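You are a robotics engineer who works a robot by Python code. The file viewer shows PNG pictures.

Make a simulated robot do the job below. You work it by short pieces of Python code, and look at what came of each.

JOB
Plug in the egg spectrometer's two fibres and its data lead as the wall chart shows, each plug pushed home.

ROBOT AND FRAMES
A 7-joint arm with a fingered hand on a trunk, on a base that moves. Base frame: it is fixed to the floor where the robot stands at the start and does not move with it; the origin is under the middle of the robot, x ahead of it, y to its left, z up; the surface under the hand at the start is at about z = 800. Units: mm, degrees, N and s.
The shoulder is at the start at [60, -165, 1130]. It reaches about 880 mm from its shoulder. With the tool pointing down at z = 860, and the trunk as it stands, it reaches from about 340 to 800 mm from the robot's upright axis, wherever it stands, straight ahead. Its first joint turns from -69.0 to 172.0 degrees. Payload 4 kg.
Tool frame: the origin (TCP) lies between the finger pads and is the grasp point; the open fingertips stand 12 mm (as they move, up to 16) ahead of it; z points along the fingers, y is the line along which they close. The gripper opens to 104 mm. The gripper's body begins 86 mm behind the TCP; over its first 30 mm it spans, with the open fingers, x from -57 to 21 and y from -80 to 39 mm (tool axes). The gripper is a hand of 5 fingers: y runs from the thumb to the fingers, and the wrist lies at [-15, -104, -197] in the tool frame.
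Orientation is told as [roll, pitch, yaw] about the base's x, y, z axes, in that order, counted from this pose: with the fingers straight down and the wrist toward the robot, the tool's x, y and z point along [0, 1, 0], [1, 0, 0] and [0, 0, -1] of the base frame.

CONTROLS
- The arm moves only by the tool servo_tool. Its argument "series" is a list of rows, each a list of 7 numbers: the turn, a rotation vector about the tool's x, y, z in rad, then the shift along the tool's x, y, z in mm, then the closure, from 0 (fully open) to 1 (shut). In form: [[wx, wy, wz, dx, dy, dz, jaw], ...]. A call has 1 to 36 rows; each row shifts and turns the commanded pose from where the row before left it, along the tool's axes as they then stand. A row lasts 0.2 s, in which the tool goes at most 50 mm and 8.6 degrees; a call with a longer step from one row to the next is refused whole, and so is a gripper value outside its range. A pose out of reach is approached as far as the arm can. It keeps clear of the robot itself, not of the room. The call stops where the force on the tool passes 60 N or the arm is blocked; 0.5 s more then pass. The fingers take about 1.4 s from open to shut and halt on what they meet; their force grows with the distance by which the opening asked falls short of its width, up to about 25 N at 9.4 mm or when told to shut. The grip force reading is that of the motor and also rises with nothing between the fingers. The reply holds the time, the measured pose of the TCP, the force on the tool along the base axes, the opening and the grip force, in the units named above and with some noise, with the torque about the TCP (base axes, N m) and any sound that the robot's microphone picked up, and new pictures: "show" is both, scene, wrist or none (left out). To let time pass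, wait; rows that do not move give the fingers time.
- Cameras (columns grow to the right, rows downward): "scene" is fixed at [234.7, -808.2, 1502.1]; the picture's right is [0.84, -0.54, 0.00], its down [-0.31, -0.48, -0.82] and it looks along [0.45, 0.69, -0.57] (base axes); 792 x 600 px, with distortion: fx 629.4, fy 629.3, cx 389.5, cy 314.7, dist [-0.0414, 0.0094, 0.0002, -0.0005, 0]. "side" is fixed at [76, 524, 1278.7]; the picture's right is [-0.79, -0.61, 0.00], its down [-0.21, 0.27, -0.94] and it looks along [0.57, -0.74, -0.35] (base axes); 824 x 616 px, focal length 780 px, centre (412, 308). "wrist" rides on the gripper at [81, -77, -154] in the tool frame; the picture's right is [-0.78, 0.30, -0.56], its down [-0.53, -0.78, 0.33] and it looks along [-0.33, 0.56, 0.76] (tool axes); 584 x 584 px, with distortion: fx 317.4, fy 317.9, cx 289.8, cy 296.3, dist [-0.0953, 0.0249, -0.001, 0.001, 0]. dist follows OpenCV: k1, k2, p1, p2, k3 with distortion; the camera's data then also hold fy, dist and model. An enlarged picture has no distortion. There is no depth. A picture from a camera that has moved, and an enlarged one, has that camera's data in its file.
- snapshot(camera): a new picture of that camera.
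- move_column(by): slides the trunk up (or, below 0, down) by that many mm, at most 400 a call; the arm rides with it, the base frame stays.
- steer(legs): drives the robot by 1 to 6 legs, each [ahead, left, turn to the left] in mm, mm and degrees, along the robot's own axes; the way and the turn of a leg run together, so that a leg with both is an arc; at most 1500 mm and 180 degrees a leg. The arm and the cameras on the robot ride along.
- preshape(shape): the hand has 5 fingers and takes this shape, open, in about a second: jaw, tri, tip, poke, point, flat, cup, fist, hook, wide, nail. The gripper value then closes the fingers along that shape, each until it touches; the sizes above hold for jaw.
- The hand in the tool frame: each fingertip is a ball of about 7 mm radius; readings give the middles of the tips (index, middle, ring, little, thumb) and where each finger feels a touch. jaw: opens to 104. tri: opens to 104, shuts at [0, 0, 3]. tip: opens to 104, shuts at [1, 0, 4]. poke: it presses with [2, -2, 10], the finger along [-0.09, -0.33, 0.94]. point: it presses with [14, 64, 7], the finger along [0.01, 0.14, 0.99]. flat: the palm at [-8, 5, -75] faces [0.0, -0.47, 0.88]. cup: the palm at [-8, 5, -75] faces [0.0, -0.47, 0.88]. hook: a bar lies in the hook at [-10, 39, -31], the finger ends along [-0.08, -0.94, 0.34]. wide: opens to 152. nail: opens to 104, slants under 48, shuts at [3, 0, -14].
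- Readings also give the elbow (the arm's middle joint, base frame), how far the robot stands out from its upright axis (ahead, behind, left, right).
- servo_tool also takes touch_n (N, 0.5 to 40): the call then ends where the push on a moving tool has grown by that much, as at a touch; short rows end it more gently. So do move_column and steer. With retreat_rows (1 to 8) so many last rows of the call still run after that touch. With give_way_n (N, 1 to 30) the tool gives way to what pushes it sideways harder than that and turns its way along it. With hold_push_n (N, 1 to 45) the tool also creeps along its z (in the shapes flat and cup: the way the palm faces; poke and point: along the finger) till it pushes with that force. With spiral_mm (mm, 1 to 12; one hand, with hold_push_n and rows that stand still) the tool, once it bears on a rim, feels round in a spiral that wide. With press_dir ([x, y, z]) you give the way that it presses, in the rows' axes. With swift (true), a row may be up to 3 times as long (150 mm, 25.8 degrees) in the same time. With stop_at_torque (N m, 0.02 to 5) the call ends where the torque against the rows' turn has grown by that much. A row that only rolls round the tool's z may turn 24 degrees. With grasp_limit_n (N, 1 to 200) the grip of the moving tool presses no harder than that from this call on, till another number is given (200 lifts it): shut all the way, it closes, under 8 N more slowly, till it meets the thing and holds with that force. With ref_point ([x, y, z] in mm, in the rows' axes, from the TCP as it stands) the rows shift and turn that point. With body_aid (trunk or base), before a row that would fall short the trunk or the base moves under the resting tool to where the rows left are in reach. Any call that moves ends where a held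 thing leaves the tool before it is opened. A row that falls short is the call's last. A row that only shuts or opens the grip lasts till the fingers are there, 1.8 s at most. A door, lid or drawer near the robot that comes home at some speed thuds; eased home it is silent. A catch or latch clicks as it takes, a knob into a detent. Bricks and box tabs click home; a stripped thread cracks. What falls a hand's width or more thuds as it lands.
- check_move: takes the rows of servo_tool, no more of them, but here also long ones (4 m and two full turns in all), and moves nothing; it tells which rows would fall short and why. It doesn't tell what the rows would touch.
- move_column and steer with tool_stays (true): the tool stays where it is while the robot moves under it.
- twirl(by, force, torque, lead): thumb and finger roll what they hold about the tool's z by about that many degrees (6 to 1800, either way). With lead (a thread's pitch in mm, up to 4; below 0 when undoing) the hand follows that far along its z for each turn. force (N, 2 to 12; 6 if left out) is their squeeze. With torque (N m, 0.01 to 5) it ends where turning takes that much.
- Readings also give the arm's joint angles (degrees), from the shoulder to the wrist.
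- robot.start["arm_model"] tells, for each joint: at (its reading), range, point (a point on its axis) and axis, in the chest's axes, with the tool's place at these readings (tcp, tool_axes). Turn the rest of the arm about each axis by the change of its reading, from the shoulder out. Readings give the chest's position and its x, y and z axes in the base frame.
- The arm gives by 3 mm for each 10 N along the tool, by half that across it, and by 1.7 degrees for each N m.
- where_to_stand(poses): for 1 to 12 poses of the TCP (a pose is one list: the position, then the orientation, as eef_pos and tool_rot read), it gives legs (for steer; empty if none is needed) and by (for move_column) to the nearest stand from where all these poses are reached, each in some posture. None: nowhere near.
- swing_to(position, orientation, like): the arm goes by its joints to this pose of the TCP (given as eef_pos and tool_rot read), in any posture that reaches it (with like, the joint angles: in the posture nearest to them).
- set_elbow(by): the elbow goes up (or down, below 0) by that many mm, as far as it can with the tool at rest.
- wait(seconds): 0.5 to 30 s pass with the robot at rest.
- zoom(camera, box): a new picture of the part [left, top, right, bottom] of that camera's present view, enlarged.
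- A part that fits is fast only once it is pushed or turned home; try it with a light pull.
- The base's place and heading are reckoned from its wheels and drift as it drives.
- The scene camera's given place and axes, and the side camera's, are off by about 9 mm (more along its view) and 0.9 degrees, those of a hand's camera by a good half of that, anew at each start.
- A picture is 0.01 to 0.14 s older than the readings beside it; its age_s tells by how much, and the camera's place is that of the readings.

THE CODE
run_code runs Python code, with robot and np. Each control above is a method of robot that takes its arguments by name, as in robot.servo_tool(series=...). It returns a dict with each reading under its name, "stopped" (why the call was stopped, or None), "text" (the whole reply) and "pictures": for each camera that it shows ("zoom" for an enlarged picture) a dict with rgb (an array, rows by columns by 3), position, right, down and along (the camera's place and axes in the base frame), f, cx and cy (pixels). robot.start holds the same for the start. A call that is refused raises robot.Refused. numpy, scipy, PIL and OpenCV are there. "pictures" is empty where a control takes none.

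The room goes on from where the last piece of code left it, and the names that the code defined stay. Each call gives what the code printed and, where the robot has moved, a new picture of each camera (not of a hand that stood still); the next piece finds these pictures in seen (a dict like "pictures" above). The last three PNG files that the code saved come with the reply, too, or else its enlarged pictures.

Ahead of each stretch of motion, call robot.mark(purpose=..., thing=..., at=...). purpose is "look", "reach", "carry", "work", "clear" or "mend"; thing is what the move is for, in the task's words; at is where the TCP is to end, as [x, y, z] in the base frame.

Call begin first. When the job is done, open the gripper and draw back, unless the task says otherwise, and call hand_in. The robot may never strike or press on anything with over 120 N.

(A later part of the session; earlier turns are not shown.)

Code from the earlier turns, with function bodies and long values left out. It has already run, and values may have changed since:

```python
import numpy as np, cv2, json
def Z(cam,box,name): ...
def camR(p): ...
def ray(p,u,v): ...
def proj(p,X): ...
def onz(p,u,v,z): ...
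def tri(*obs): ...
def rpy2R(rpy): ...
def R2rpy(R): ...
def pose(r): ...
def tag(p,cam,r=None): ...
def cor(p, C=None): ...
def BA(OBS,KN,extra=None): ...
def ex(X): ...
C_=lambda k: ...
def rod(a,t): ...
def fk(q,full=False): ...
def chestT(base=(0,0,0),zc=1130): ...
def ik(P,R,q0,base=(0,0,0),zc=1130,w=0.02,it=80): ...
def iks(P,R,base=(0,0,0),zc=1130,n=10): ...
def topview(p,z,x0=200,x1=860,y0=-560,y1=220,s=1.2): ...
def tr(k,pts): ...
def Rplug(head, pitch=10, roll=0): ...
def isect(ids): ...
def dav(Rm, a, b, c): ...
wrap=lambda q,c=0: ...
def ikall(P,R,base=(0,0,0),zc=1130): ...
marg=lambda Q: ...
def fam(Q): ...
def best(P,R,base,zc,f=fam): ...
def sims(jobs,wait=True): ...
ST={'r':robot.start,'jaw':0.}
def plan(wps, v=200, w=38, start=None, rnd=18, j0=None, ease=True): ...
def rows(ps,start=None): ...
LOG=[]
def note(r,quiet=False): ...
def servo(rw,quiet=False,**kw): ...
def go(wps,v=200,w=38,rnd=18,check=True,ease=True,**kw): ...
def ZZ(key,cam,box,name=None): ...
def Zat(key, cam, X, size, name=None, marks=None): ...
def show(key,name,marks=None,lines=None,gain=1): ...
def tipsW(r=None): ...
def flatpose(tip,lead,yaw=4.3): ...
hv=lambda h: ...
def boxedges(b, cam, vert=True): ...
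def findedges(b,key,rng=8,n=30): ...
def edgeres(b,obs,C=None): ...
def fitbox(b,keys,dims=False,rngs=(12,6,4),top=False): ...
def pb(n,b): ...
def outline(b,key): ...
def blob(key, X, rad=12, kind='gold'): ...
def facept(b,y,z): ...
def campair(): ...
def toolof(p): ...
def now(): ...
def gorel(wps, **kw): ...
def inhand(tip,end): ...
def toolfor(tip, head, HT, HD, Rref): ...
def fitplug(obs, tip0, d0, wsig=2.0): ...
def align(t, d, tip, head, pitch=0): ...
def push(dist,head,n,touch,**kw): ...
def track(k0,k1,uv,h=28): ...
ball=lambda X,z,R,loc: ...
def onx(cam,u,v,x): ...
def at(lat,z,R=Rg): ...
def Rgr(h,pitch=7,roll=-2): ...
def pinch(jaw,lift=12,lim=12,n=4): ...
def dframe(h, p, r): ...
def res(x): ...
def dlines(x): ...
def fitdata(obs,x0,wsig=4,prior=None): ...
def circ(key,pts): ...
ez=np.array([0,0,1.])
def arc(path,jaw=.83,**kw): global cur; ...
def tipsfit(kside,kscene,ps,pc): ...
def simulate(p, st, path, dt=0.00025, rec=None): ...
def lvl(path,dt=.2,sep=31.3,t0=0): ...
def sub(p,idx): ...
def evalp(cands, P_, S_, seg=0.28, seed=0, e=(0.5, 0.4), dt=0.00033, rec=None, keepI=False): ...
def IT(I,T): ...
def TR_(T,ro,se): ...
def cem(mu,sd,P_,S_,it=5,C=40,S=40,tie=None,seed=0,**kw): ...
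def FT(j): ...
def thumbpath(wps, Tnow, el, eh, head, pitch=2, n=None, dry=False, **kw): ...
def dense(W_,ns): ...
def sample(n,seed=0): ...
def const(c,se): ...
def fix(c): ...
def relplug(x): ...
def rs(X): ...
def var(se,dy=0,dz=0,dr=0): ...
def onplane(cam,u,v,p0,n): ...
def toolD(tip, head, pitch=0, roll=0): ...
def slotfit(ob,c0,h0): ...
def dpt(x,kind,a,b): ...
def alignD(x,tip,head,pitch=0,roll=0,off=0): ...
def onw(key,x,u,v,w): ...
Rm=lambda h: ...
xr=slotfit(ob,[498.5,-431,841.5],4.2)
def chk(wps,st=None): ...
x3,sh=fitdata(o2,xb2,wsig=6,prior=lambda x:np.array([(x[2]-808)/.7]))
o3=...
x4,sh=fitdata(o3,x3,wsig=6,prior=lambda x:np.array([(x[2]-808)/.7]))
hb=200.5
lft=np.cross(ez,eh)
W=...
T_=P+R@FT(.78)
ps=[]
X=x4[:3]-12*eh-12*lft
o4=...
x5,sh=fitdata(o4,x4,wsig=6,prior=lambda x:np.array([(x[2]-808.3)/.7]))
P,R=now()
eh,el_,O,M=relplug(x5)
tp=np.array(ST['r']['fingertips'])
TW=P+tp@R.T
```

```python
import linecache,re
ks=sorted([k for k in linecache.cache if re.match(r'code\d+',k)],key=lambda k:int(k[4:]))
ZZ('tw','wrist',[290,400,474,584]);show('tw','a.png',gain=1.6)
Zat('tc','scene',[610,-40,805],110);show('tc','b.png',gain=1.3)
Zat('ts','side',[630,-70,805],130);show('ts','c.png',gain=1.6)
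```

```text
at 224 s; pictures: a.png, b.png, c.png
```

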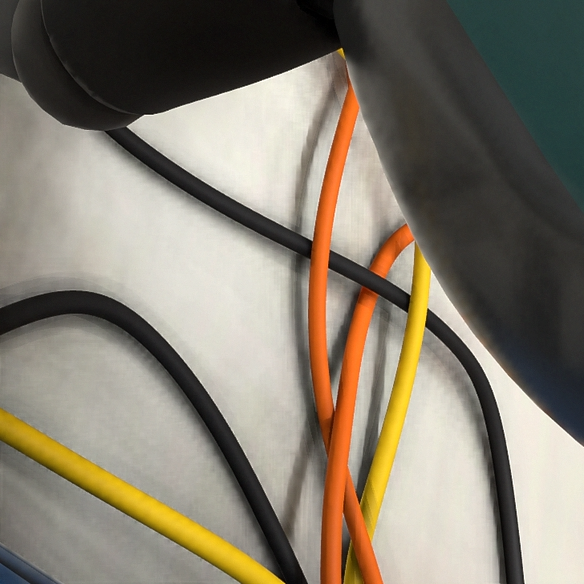

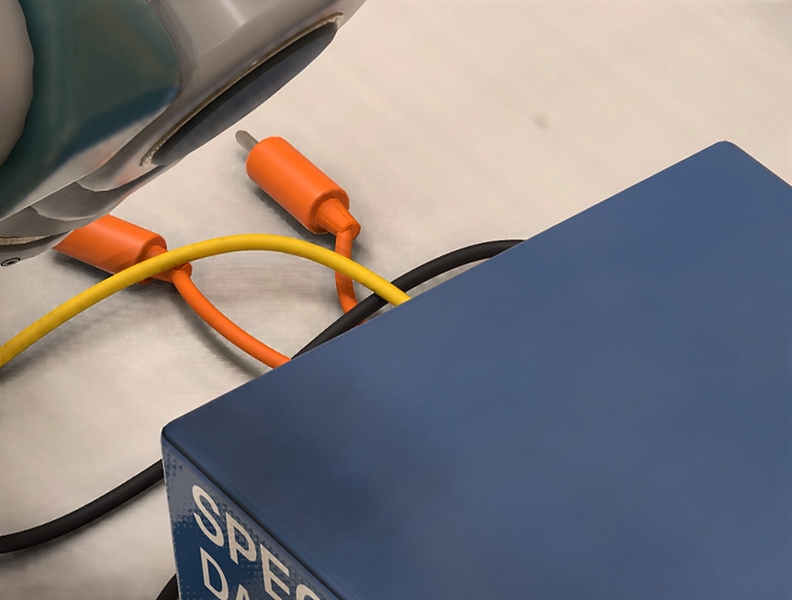

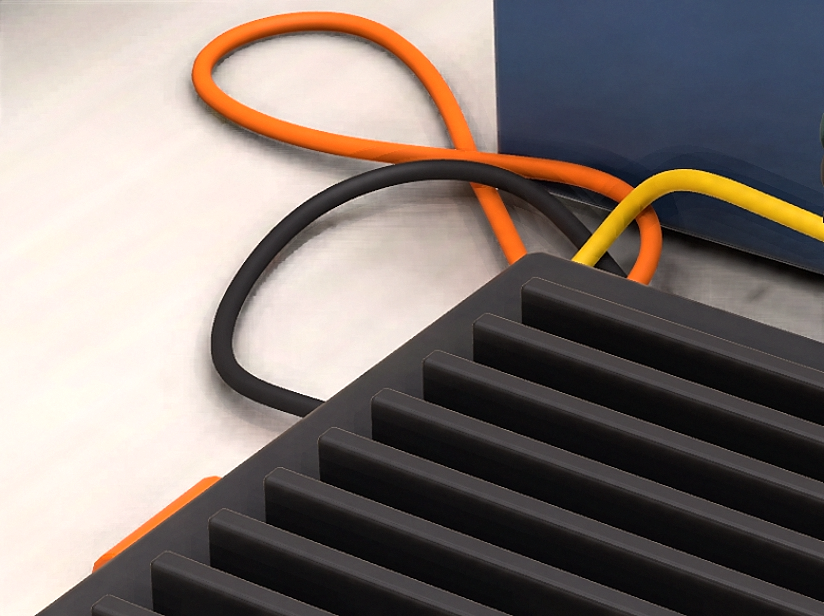

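```python
hb=199.7;eh=hv(hb);lft=np.cross(ez,eh);P,R=now()
Q=P+6*lft-1.3*eh;Q[2]=P[2]-5
robot.mark(purpose='reach',thing='black data plug',at=[float(c) for c in Q])
Rq=Rgr(hb,2,-1)
r=servo(rows([(P+3*lft+[0,0,-.5],Rq,.78),(Q+[0,0,2],Rq,.78),(Q,Rq,.78),(Q,Rq,.80)],start=(P,R))+[[0,0,0,0,0,0,1.]],grasp_limit_n=3);print(r['fingertips'])
r=servo([[0,0,0,0,0,0,1.]]*2,grasp_limit_n=9);print(r['fingertips'])
X=x5[:3]-12*eh
Zat('pw','wrist',X+[0,-4,0],110);show('pw','a.png',gain=2.)
Zat('pc','scene',X+[0,0,4],90,'b.png')
```

```text
t 225.7 stop: None pos [450.5, -64.5, 820.6] rot [2.0, -0.6, 109.7] F [0.8, -0.2, 0.2] open 8.7 grip 3.4 q [67.1, 25.9, -89.1, 56.1, -62.5, 69.3, 88.7] zc 1247.0
    mean force: [0.16, 0.0, 0.39] | touch: [[9.4, 3.0, 4.4], [-9.5, 4.4, 4.1], -, -, [-0.1, -9.2, 3.1]] | joints allow a turn about the tool's z of: [50.0, -50.0]
[[8.9, 7.9, 4.4], [-8.8, 9.7, 4.2], [-24.6, -7.3, -56.1], [-36.2, -9.0, -61.8], [-0.5, -14.1, 2.7]]
t 226.6 stop: None pos [450.5, -64.4, 820.9] rot [2.0, -0.6, 109.7] F [-1.6, -0.3, 0.9] open 5.4 grip 9.3 q [67.1, 25.8, -89.1, 56.1, -62.5, 69.3, 88.7] zc 1247.0
    mean force: [0.1, 0.1, 0.85] | touch: [[7.5, 3.3, 3.4], [-8.5, 4.9, 3.9], -, -, [0.8, -9.0, 3.0]] | joints allow a turn about the tool's z of: [50.0, -50.0]
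[[8.5, 6.6, 3.5], [-8.8, 9.7, 4.2], [-25.2, -5.8, -62.5], [-37.5, -5.8, -69.6], [-0.1, -13.3, 3.0]]
at 227 s; pictures: scene, wrist, side, a.png, b.png
```

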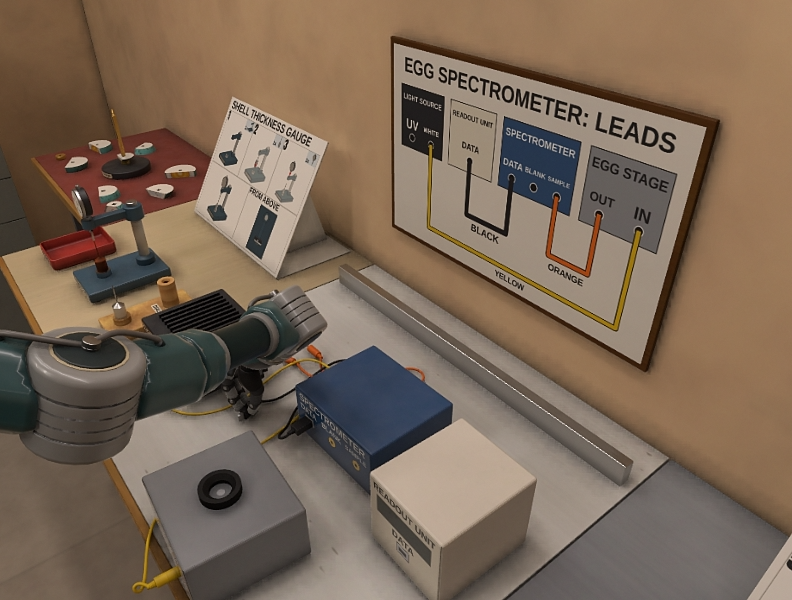

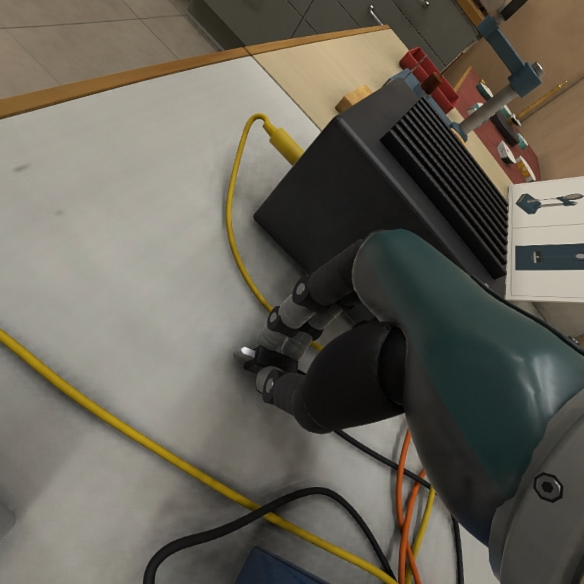

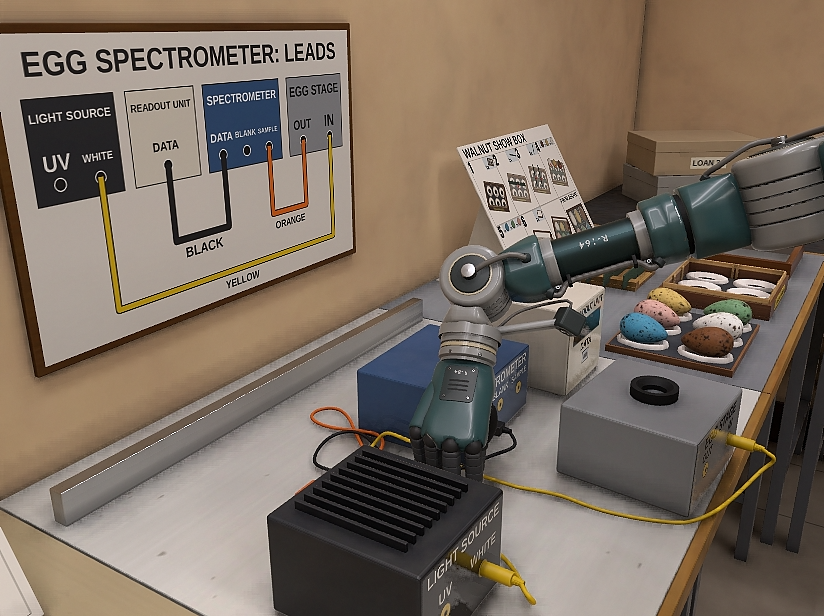

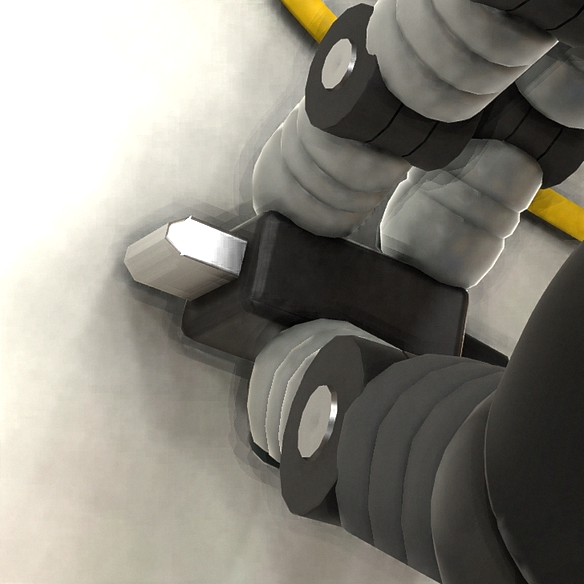

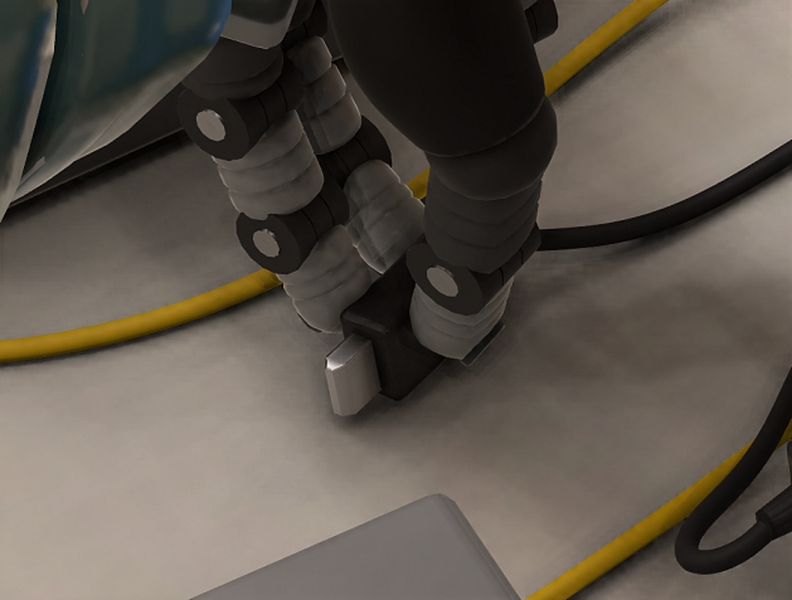

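```python
o5=[('pw','b0',1,1,264,210),('pw','b0',1,-1,246,307),('pw','b0',-1,-1,181,337),('pw','b1',1,1,472,288),('pw','s0',1,1,247,242),('pw','s0',1,-1,240,276),('pw','s1',1,1,189,217),('pw','s1',1,-1,181,255),('pw','s0',-1,-1,187,300),('pw','s1',-1,-1,134,281),
('pc','s1',1,1,327,357),('pc','s1',1,-1,343,366),('pc','s0',1,1,355,334),('pc','s0',1,-1,372,341),('pc','s0',-1,-1,381,392),('pc','s1',-1,-1,352,414),('pc','b0',1,1,339,316),('pc','b0',1,-1,380,337),('pc','b0',-1,-1,394,402)]
x6,sh=fitdata(o5,x5,wsig=6,prior=lambda x:np.array([(x[2]-808.1)/.7]))
P,R=now();print(P,'in tool',R.T@(x6[:3]+sh-P))
eh,el_,O,M=relplug(x6);tp=np.array(ST['r']['fingertips']);TW=P+tp@R.T
print('tips rel (a,y,z), wrist',((TW[[0,1,4]]-sh-O)@M.T).round(1))
print('tips rel, no shift',((TW[[0,1,4]]-O)@M.T).round(1))
show('pc','b.png',marks=np.r_[TW[[0,1,4]]-sh],lines=dlines(x6))
```

```text
shoulder [438.5  -70.91 808.17] head,pitch,roll [207.97   0.71  90.66] +- [0.24 0.76 0.69 0.74 0.73 0.8 ] wrist shift [ 1.12 -4.67  2.58] rms 0.76 max 2.2
[451.23 -63.6  818.71] in tool [14.66 -7.46  8.42]
tips rel (a,y,z), wrist [[ -8.4  18.4  13.7]
 [-25.9  19.   12.4]
 [-14.1  -2.5  13.7]]
tips rel, no shift [[ -7.2  13.8  16.3]
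 [-24.7  14.4  15. ]
 [-12.9  -7.1  16.2]]
at 227 s; pictures: b.png
```

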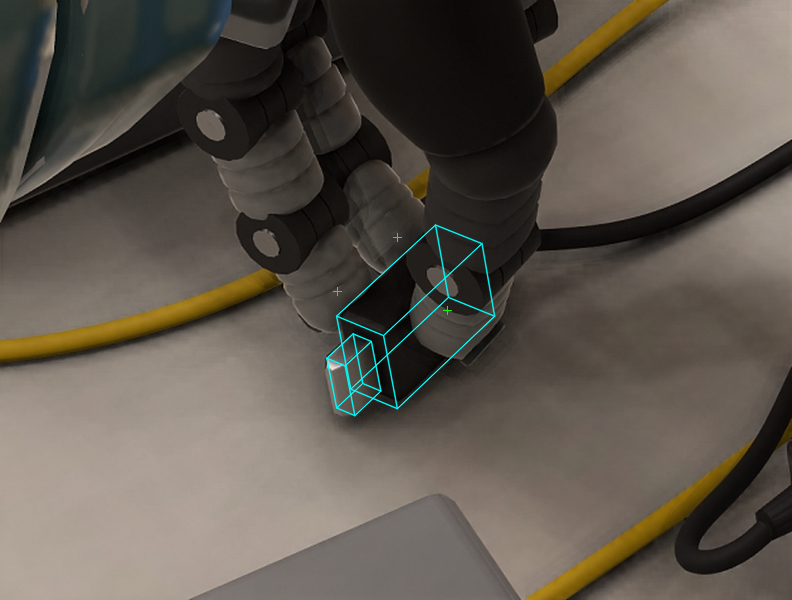

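```python
P,R=now()
robot.mark(purpose='carry',thing='black data plug, to the readout unit',at=[418.,-455.,830.])
r=gorel([(P+[0,-3,20],Rgr(202,2,-1),1.),([452,-85,868],Rgr(222,2,-1),1.),([455,-150,890],Rgr(255,2,-1),1.),([456,-290,892],Rgr(288,2,3),1.)],v=110,check=True);print(r['fingertips'])
Zat('q1','scene',[520,-120,820],260,'a.png');Zat('q2','side',[540,-130,820],330,'b.png')
```

```text
t 230.3 stop: None pos [457.7, -293.0, 892.5] rot [1.8, 2.9, -162.1] F [0.4, -0.1, -0.6] open 5.1 grip 9.5 q [81.0, 31.3, -102.8, 51.9, -85.5, 105.5, 3.0] zc 1247.3
    touch: [[7.7, 3.4, 4.5], [-8.4, 4.4, 3.5], -, -, [1.1, -7.9, 3.1]] | joints allow a turn about the tool's z of: [160.0, -180.0]
[[8.4, 8.0, 3.8], [-8.8, 9.7, 4.2], [-24.1, -5.7, -65.6], [-38.1, -6.1, -70.2], [-0.1, -13.3, 3.0]]
at 230 s; pictures: scene, wrist, side, a.png, b.png
```

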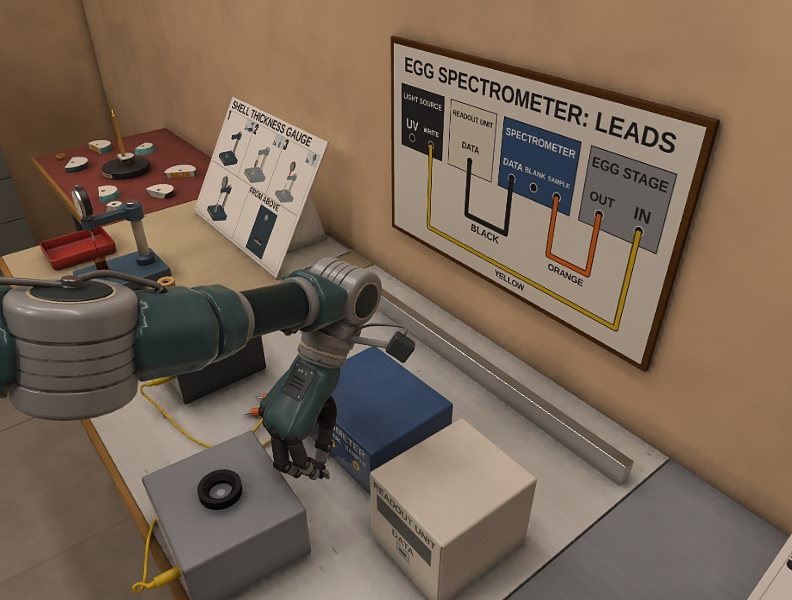

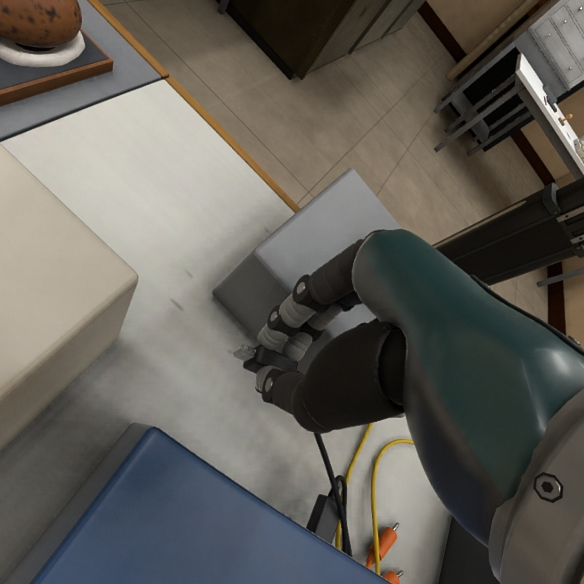

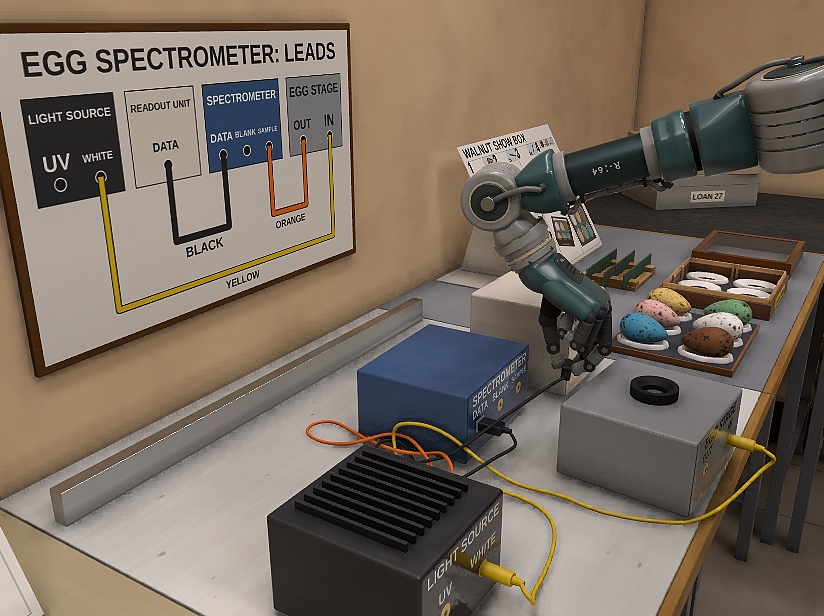

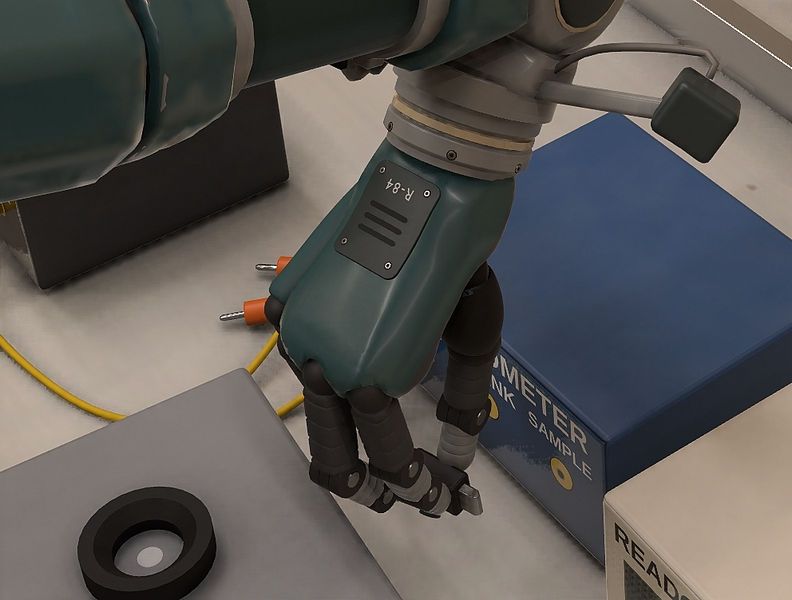

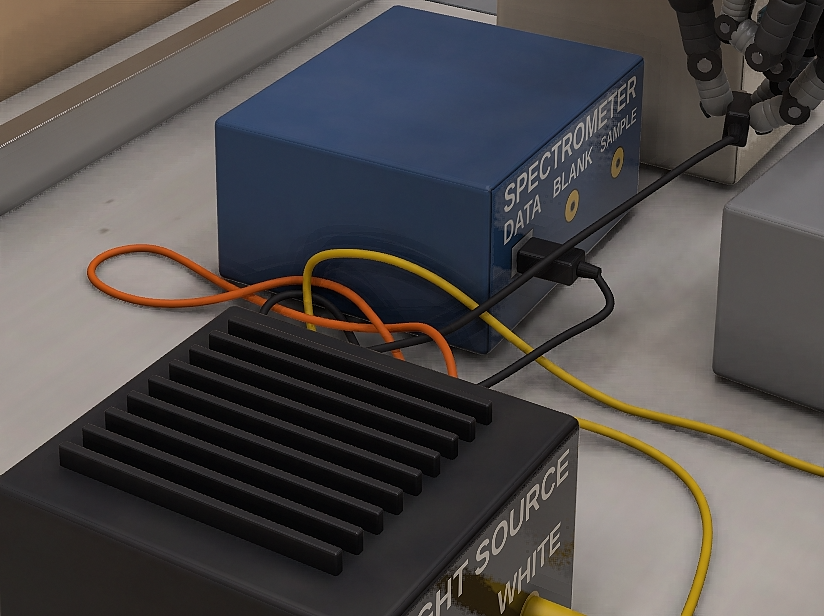

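```python
r=gorel([([452,-370,892],Rgr(294,2,14),1.),([426,-452,868],Rgr(298,2,33),1.),([421,-442,832],Rgr(298,2,46),1.)],v=95,w=30,check=True);print(r['fingertips'])
P,R=now();X=P+R@[3,-3,8]
Zat('q1','scene',X,90,'a.png');Zat('q2','side',[540,-130,820],330,'b.png');Zat('q3','wrist',X,120);show('q3','c.png',gain=1.6)
```

```text
t 233.2 stop: None pos [419.0, -441.5, 828.9] rot [2.1, 46.2, -151.8] F [-0.8, 1.6, -0.2] open 4.5 grip 9.2 q [69.4, 70.8, -99.0, 80.3, -91.1, 51.6, -17.2] zc 1249.7
    touch: [[9.7, 3.1, 4.0], [-10.4, 4.3, 3.8], -, -, [0.6, -9.2, 4.1]] | joints allow a turn about the tool's z of: [270.0, -60.0]
[[9.8, 6.9, 5.1], [-10.1, 8.9, 4.1], [-25.1, -3.2, -65.6], [-38.1, -6.1, -70.2], [-0.1, -13.3, 3.0]]
at 234 s; pictures: scene, wrist, side, a.png, b.png, c.png
```

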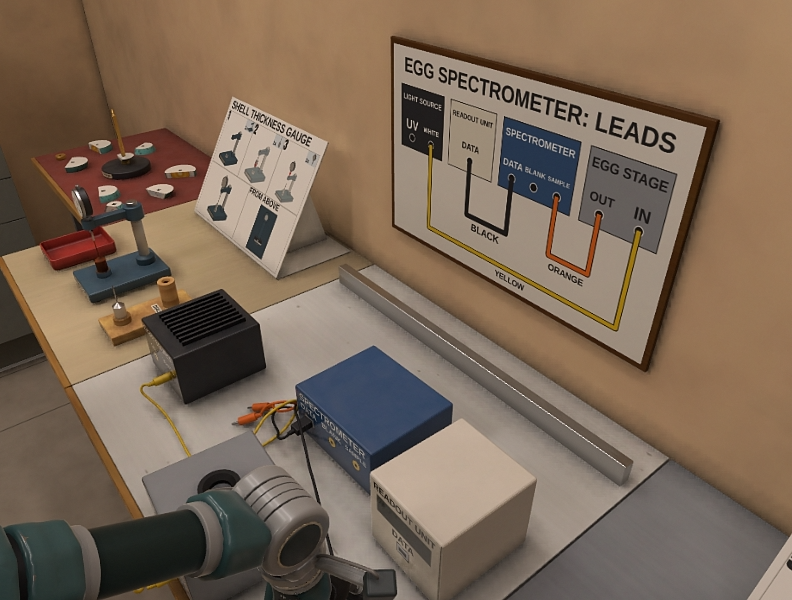

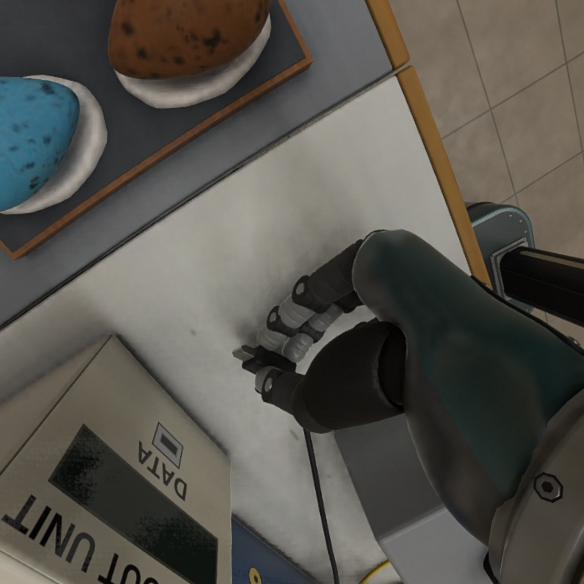

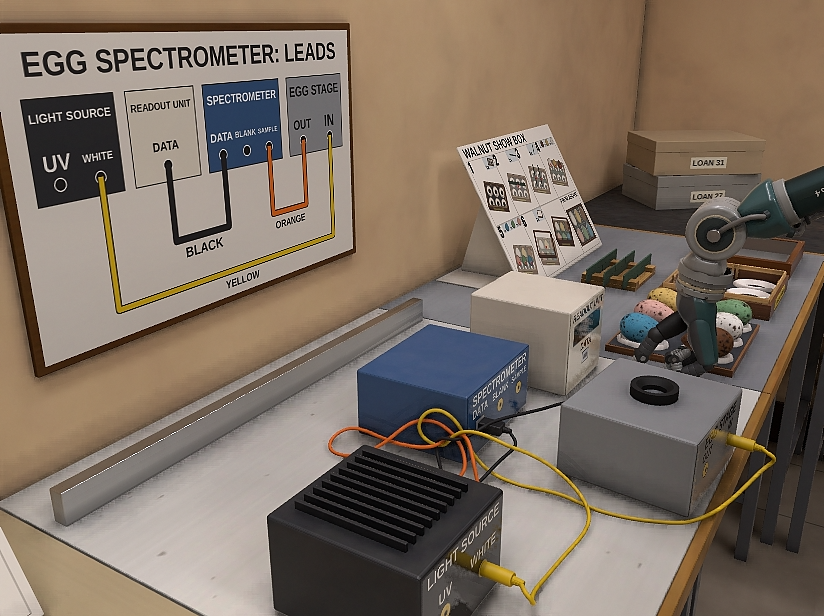

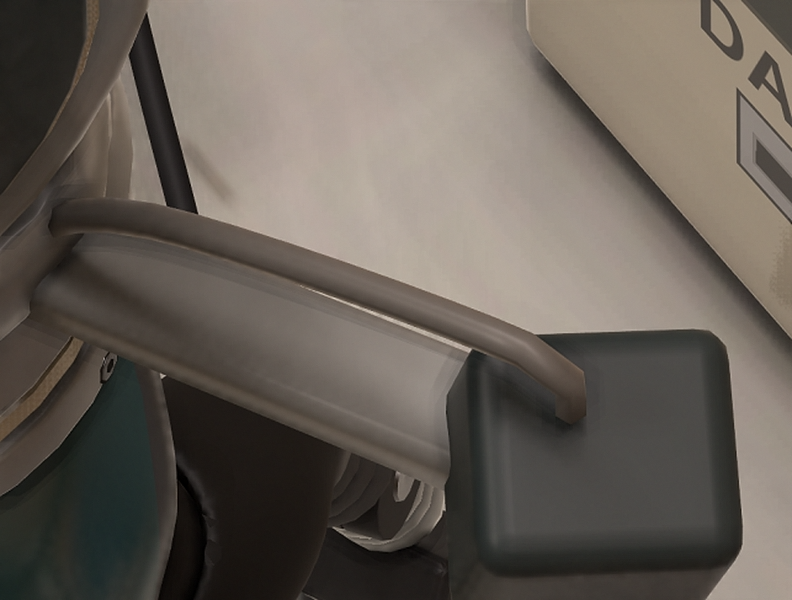

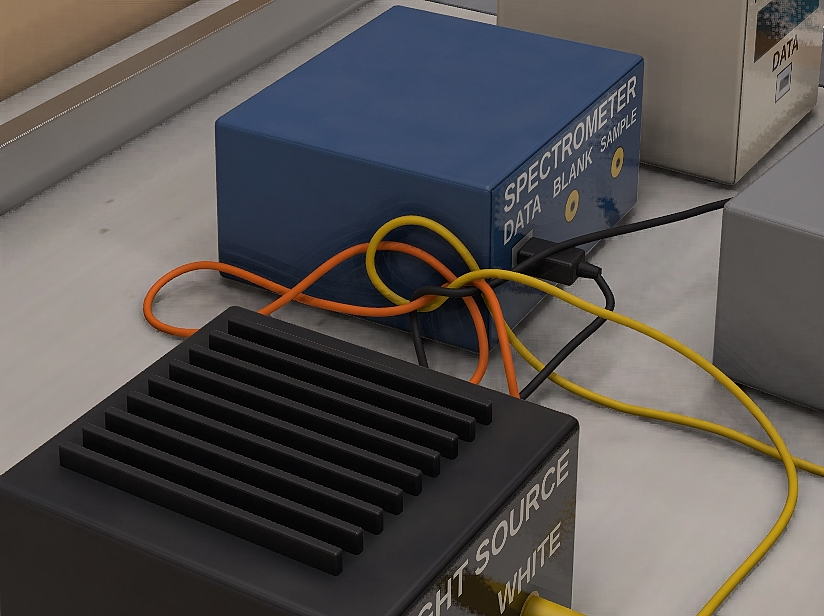

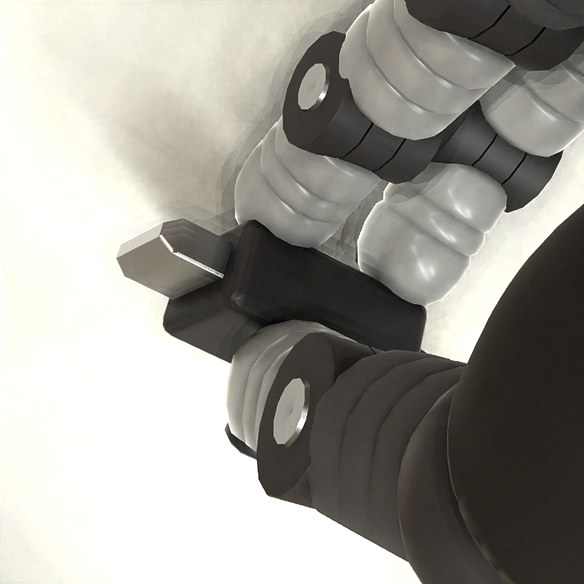

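```python
r=note(robot.wait(seconds=1.0));print(r['text'])
Zat('q1','scene',[490,-110,820],120);show('q1','a.png',gain=1.3);Zat('q2','side',[520,-115,830],150);show('q2','b.png',gain=1.5)
Zat('q3','scene',[470,-280,830],220,'c.png')
```

```text
t 235.3 stop: None pos [418.8, -441.5, 828.6] rot [2.0, 46.0, -151.9] F [-0.3, 2.0, -0.3] open 4.4 grip 8.9 q [69.4, 70.8, -99.0, 80.2, -91.1, 51.7, -17.1] zc 1249.7
    mean force: [0.79, 1.56, -0.12] | touch: [[8.0, 3.4, 5.0], [-10.6, 4.3, 3.4], -, -, [0.6, -9.1, 4.0]]
time: 235.3
eef_pos: [418.8, -441.5, 828.6]
tool_rot: [2.0, 46.0, -151.9]
ft_force: [-0.3, 2.0, -0.3]
mean force: [0.79, 1.56, -0.12]
wrist_torque: [-0.02, 0.01, -0.05]
opening: 4.4
finger_force: 8.9
shape: tri
fingertips: [[8.8, 7.6, 5.3], [-10.1, 8.9, 4.1], [-25.1, -3.2, -65.6], [-38.1, -6.1, -70.2], [-0.1, -13.3, 3.0]]
touch: [[8.0, 3.4, 5.0], [-10.6, 4.3, 3.4], -, -, [0.6, -9.1, 4.0]]
joint angles: [69.4, 70.8, -99.0, 80.2, -91.1, 51.7, -17.1]
elbow: [69.3, -481.2, 1200.2]
trunk travel left (down, up): [-743.0, 167.0]
robot x, y, heading: [-109.6, -1.6, -0.3]
stands out: [557.0, 240.0, 240.0, 546.0]
chest position: [-108.0, -5.6, 1249.7]
chest axes: [[1.0, -0.0059, -0.0021], [0.0059, 1.0, 0.0038], [0.002, -0.0038, 1.0]]
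at 235 s; pictures: scene, wrist, side, a.png, b.png, c.png
```

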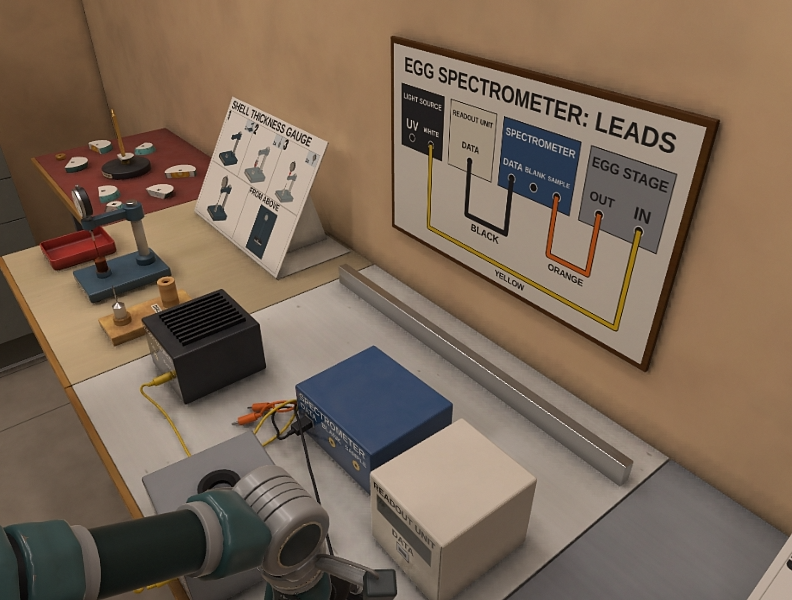

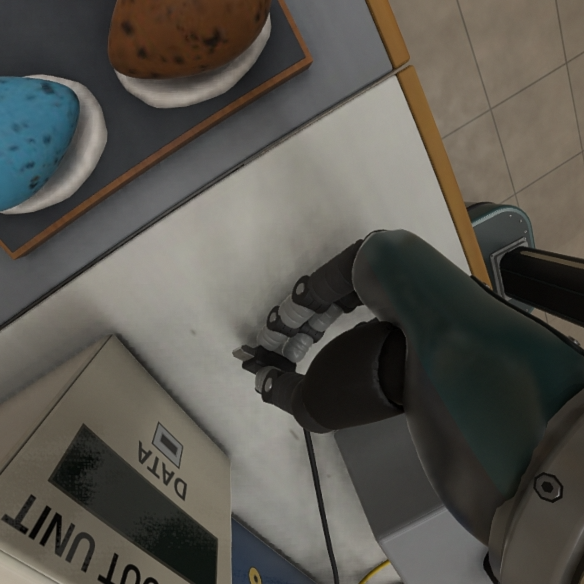

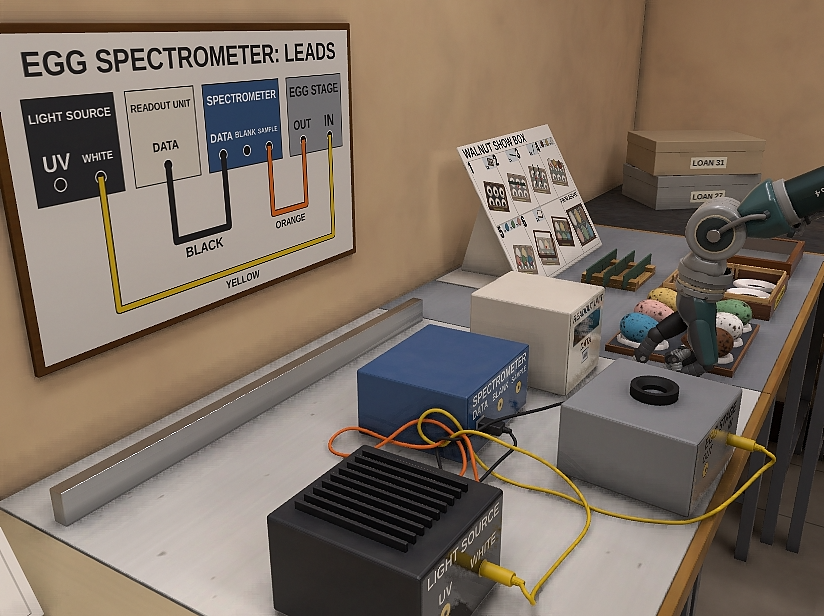

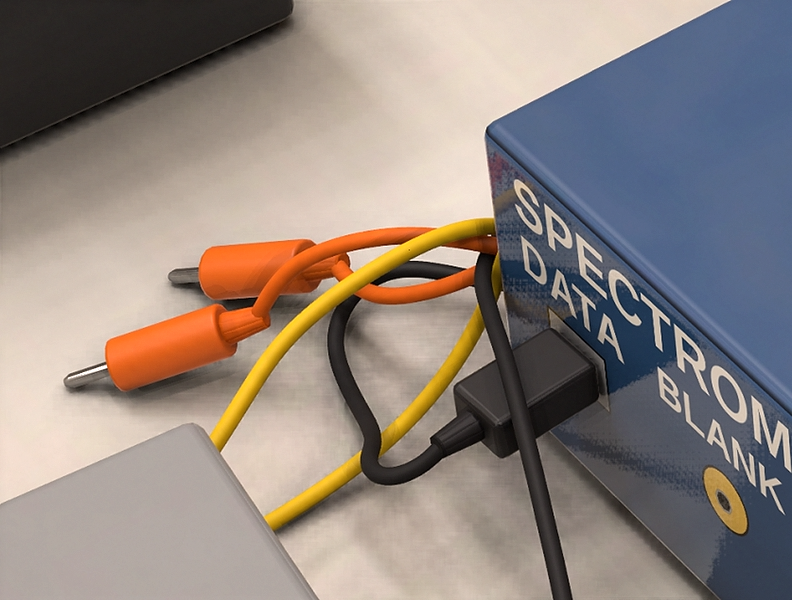

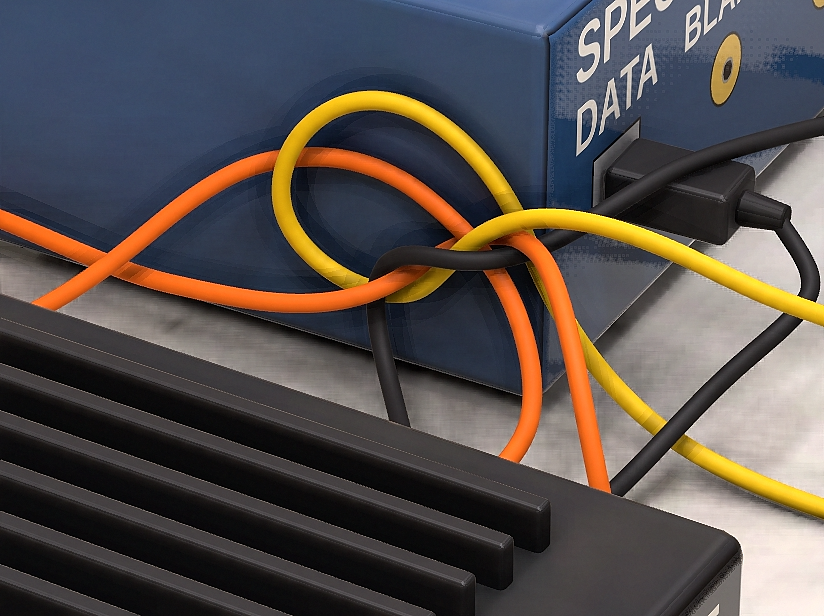

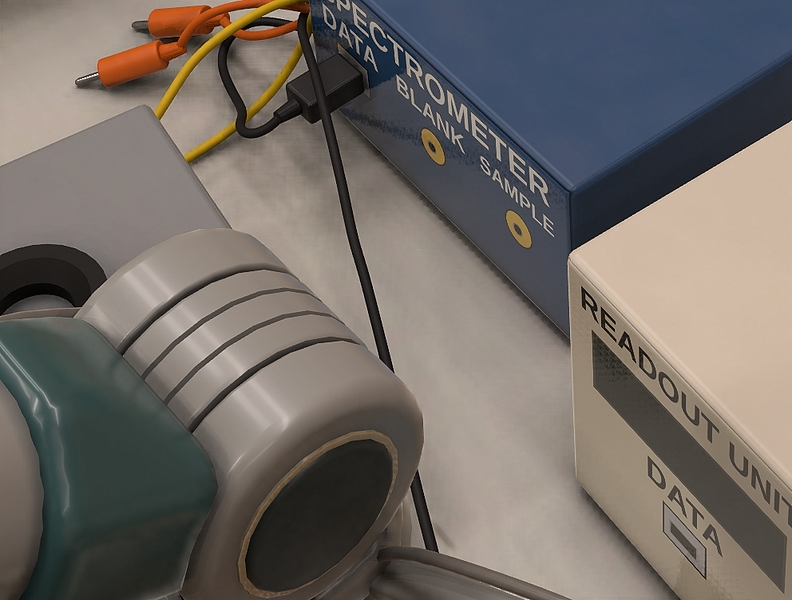

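```python
P,R=now();print(P)
robot.mark(purpose='carry',thing='black data plug, to lay it flat',at=[420.,-419.,817.])
r=gorel([(P+[1,22,-9],Rgr(298,2,48),1.)],v=35,touch_n=4,extra=[[0,0,0,0,0,0,1.]]*3);print(r['fingertips'],now()[0])
Zat('q2','side',[520,-150,830],230);show('q2','b.png',gain=1.5)
Zat('q3','scene',[470,-280,830],220,'c.png')
```

```text
[ 420.22 -442.56  829.62]
t 237.1 stop: None pos [420.0, -420.9, 822.8] rot [2.2, 48.0, -151.6] F [-0.1, -0.1, 2.5] open 4.0 grip 9.4 q [68.0, 70.4, -99.1, 82.8, -92.9, 48.4, -13.9] zc 1249.0
    mean force: [0.08, -0.44, 2.07] | touch: [[8.2, 3.1, 3.6], [-9.2, 3.8, 3.7], -, -, [-0.3, -10.0, 4.7]] | joints allow a turn about the tool's z of: [270.0, -60.0]
[[8.8, 7.2, 4.2], [-8.0, 8.8, 3.7], [-25.1, -3.2, -65.6], [-38.1, -6.1, -70.2], [-0.1, -13.3, 3.0]] [ 421.26 -421.75  822.23]
at 237 s; pictures: scene, wrist, side, b.png, c.png
```

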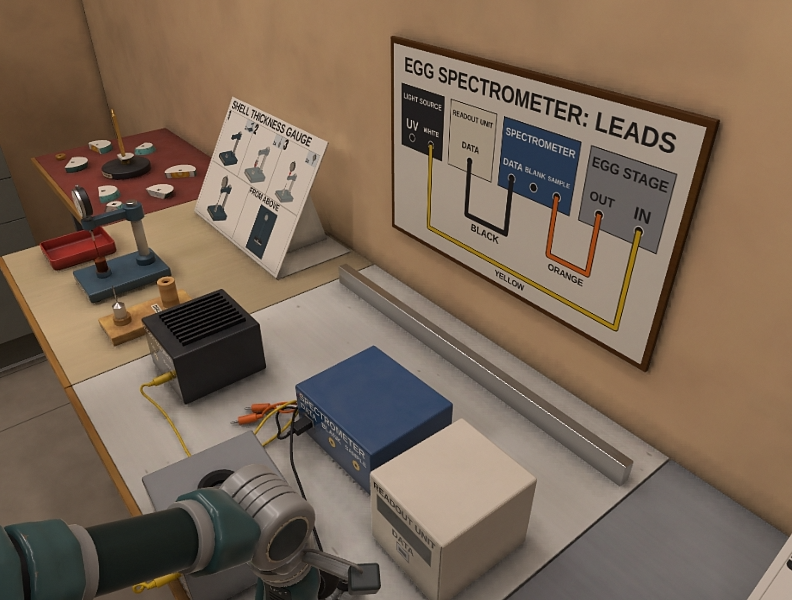

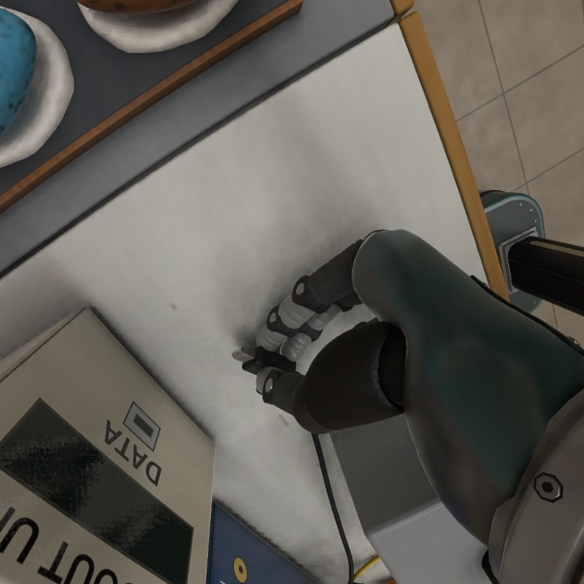

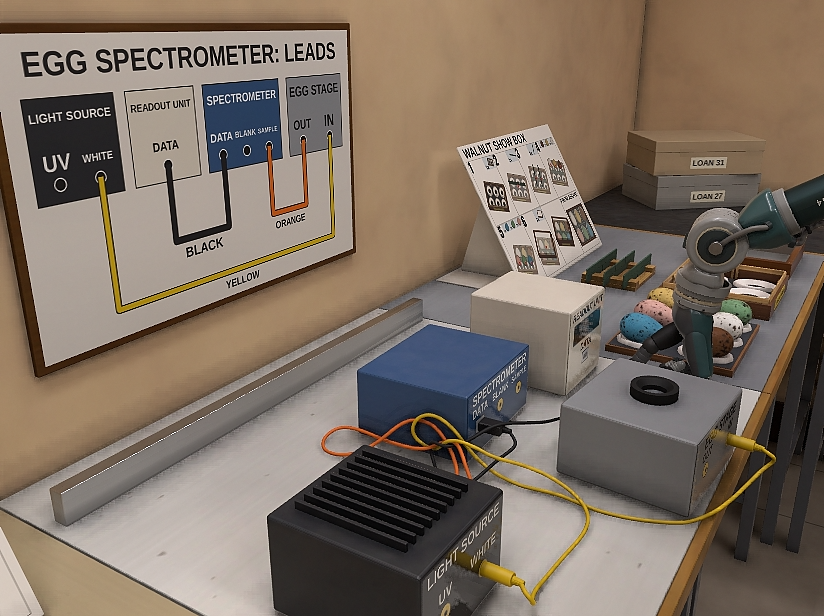

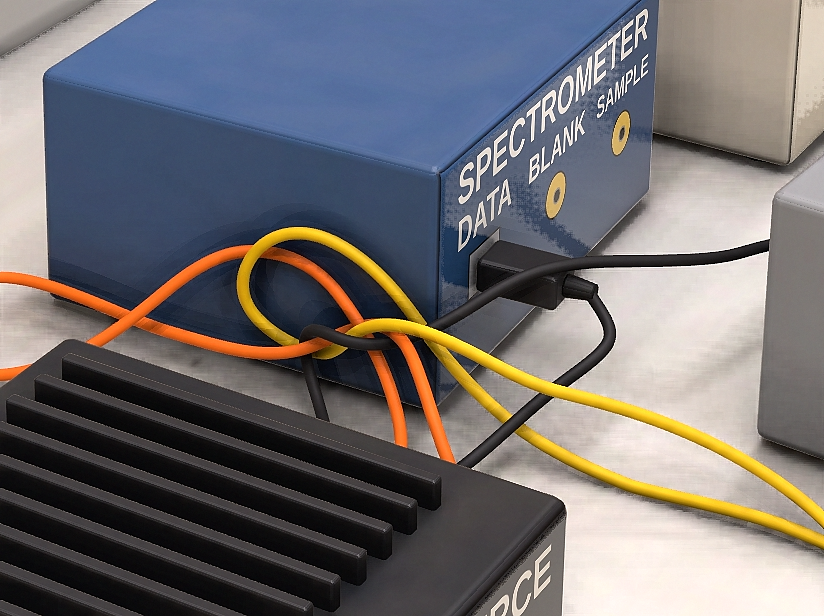

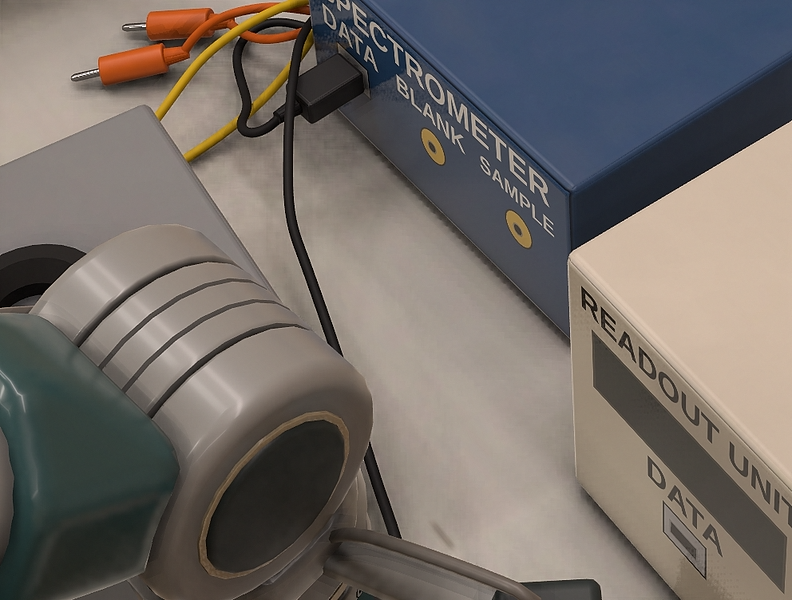

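```python
P,R=now();X=P+R@[3,-3,8]
Zat('rw','wrist',X,100);show('rw','a.png',gain=1.4)
Zat('rw2','wrist',xr[:3],90);
def slines(x):
    l=np.cross(ez,hv(x[3]));return [np.array([x[:3]+l*a*w/2+ez*b*h/2 for a,b in [(1,1),(-1,1),(-1,-1),(1,-1),(1,1)]]) for w,h in [(x[4],x[5]),(x[6],x[7])]]
show('rw2','b.png',lines=slines(xr),gain=1.3)
Zat('rc','scene',X,110,'c.png')
print(ST['r']['wrist_torque'])
```

```text
[-0.04, 0.08, 0.0]
at 237 s; pictures: a.png, b.png, c.png
```

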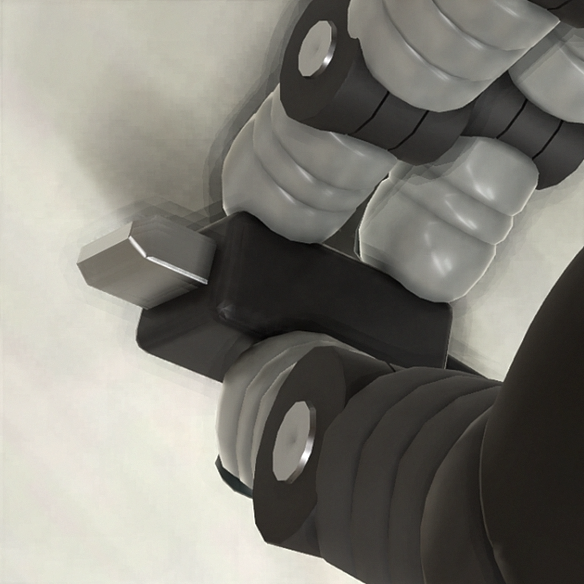

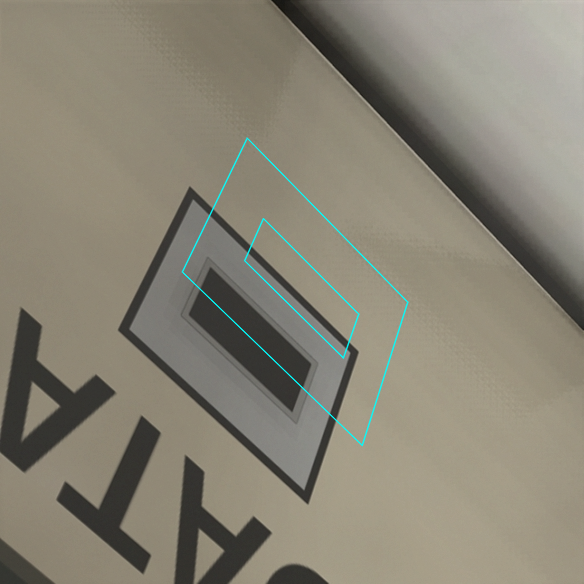

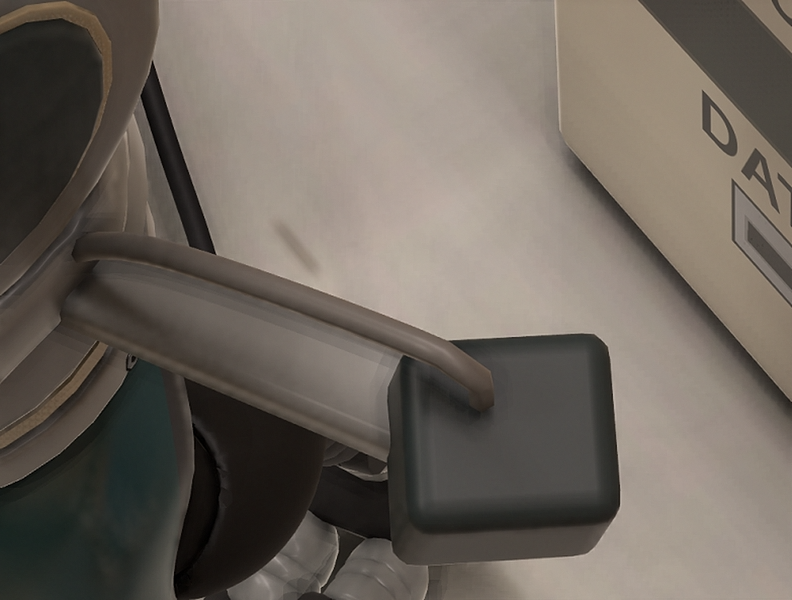

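```python
P,R=now();Th=P+R@np.array([0,-13.3,3.])
def TT(j): return np.array([0,min(-13.3,FT(j)[1]-1.9),3.])
ps=[]
for j,ro,dz in [(.92,48,1.5),(.88,46,2.5),(.84,40,2),(.80,33,1.5),(.76,26,1),(.75,22,0)]:
    Rk=Rgr(298,2,ro);ps.append((Th+dz*ez-Rk@TT(j),Rk,j))
r=servo(rows(ps,start=(P,R)),grasp_limit_n=3);print(r['fingertips'],now()[0])
P,R=now();X=P+R@[3,-8,18]
Zat('rw','wrist',X,120);show('rw','a.png',gain=1.4)
Zat('rc','scene',X,110,'c.png')
```

```text
t 238.8 stop: None pos [413.2, -426.4, 824.6] rot [1.6, 22.0, -152.3] F [-0.3, 0.4, 0.3] open 25.3 grip 0.0 q [74.4, 57.4, -102.2, 71.1, -95.0, 77.6, -10.9] zc 1249.6
    joints allow a turn about the tool's z of: [200.0, -90.0]
[[8.4, 20.1, 3.9], [-7.9, 19.9, 4.2], [-24.9, -7.6, -56.5], [-36.3, -8.5, -63.5], [-1.3, -21.3, 3.4]] [ 413.62 -424.57  825.16]
at 239 s; pictures: scene, wrist, side, a.png, c.png
```

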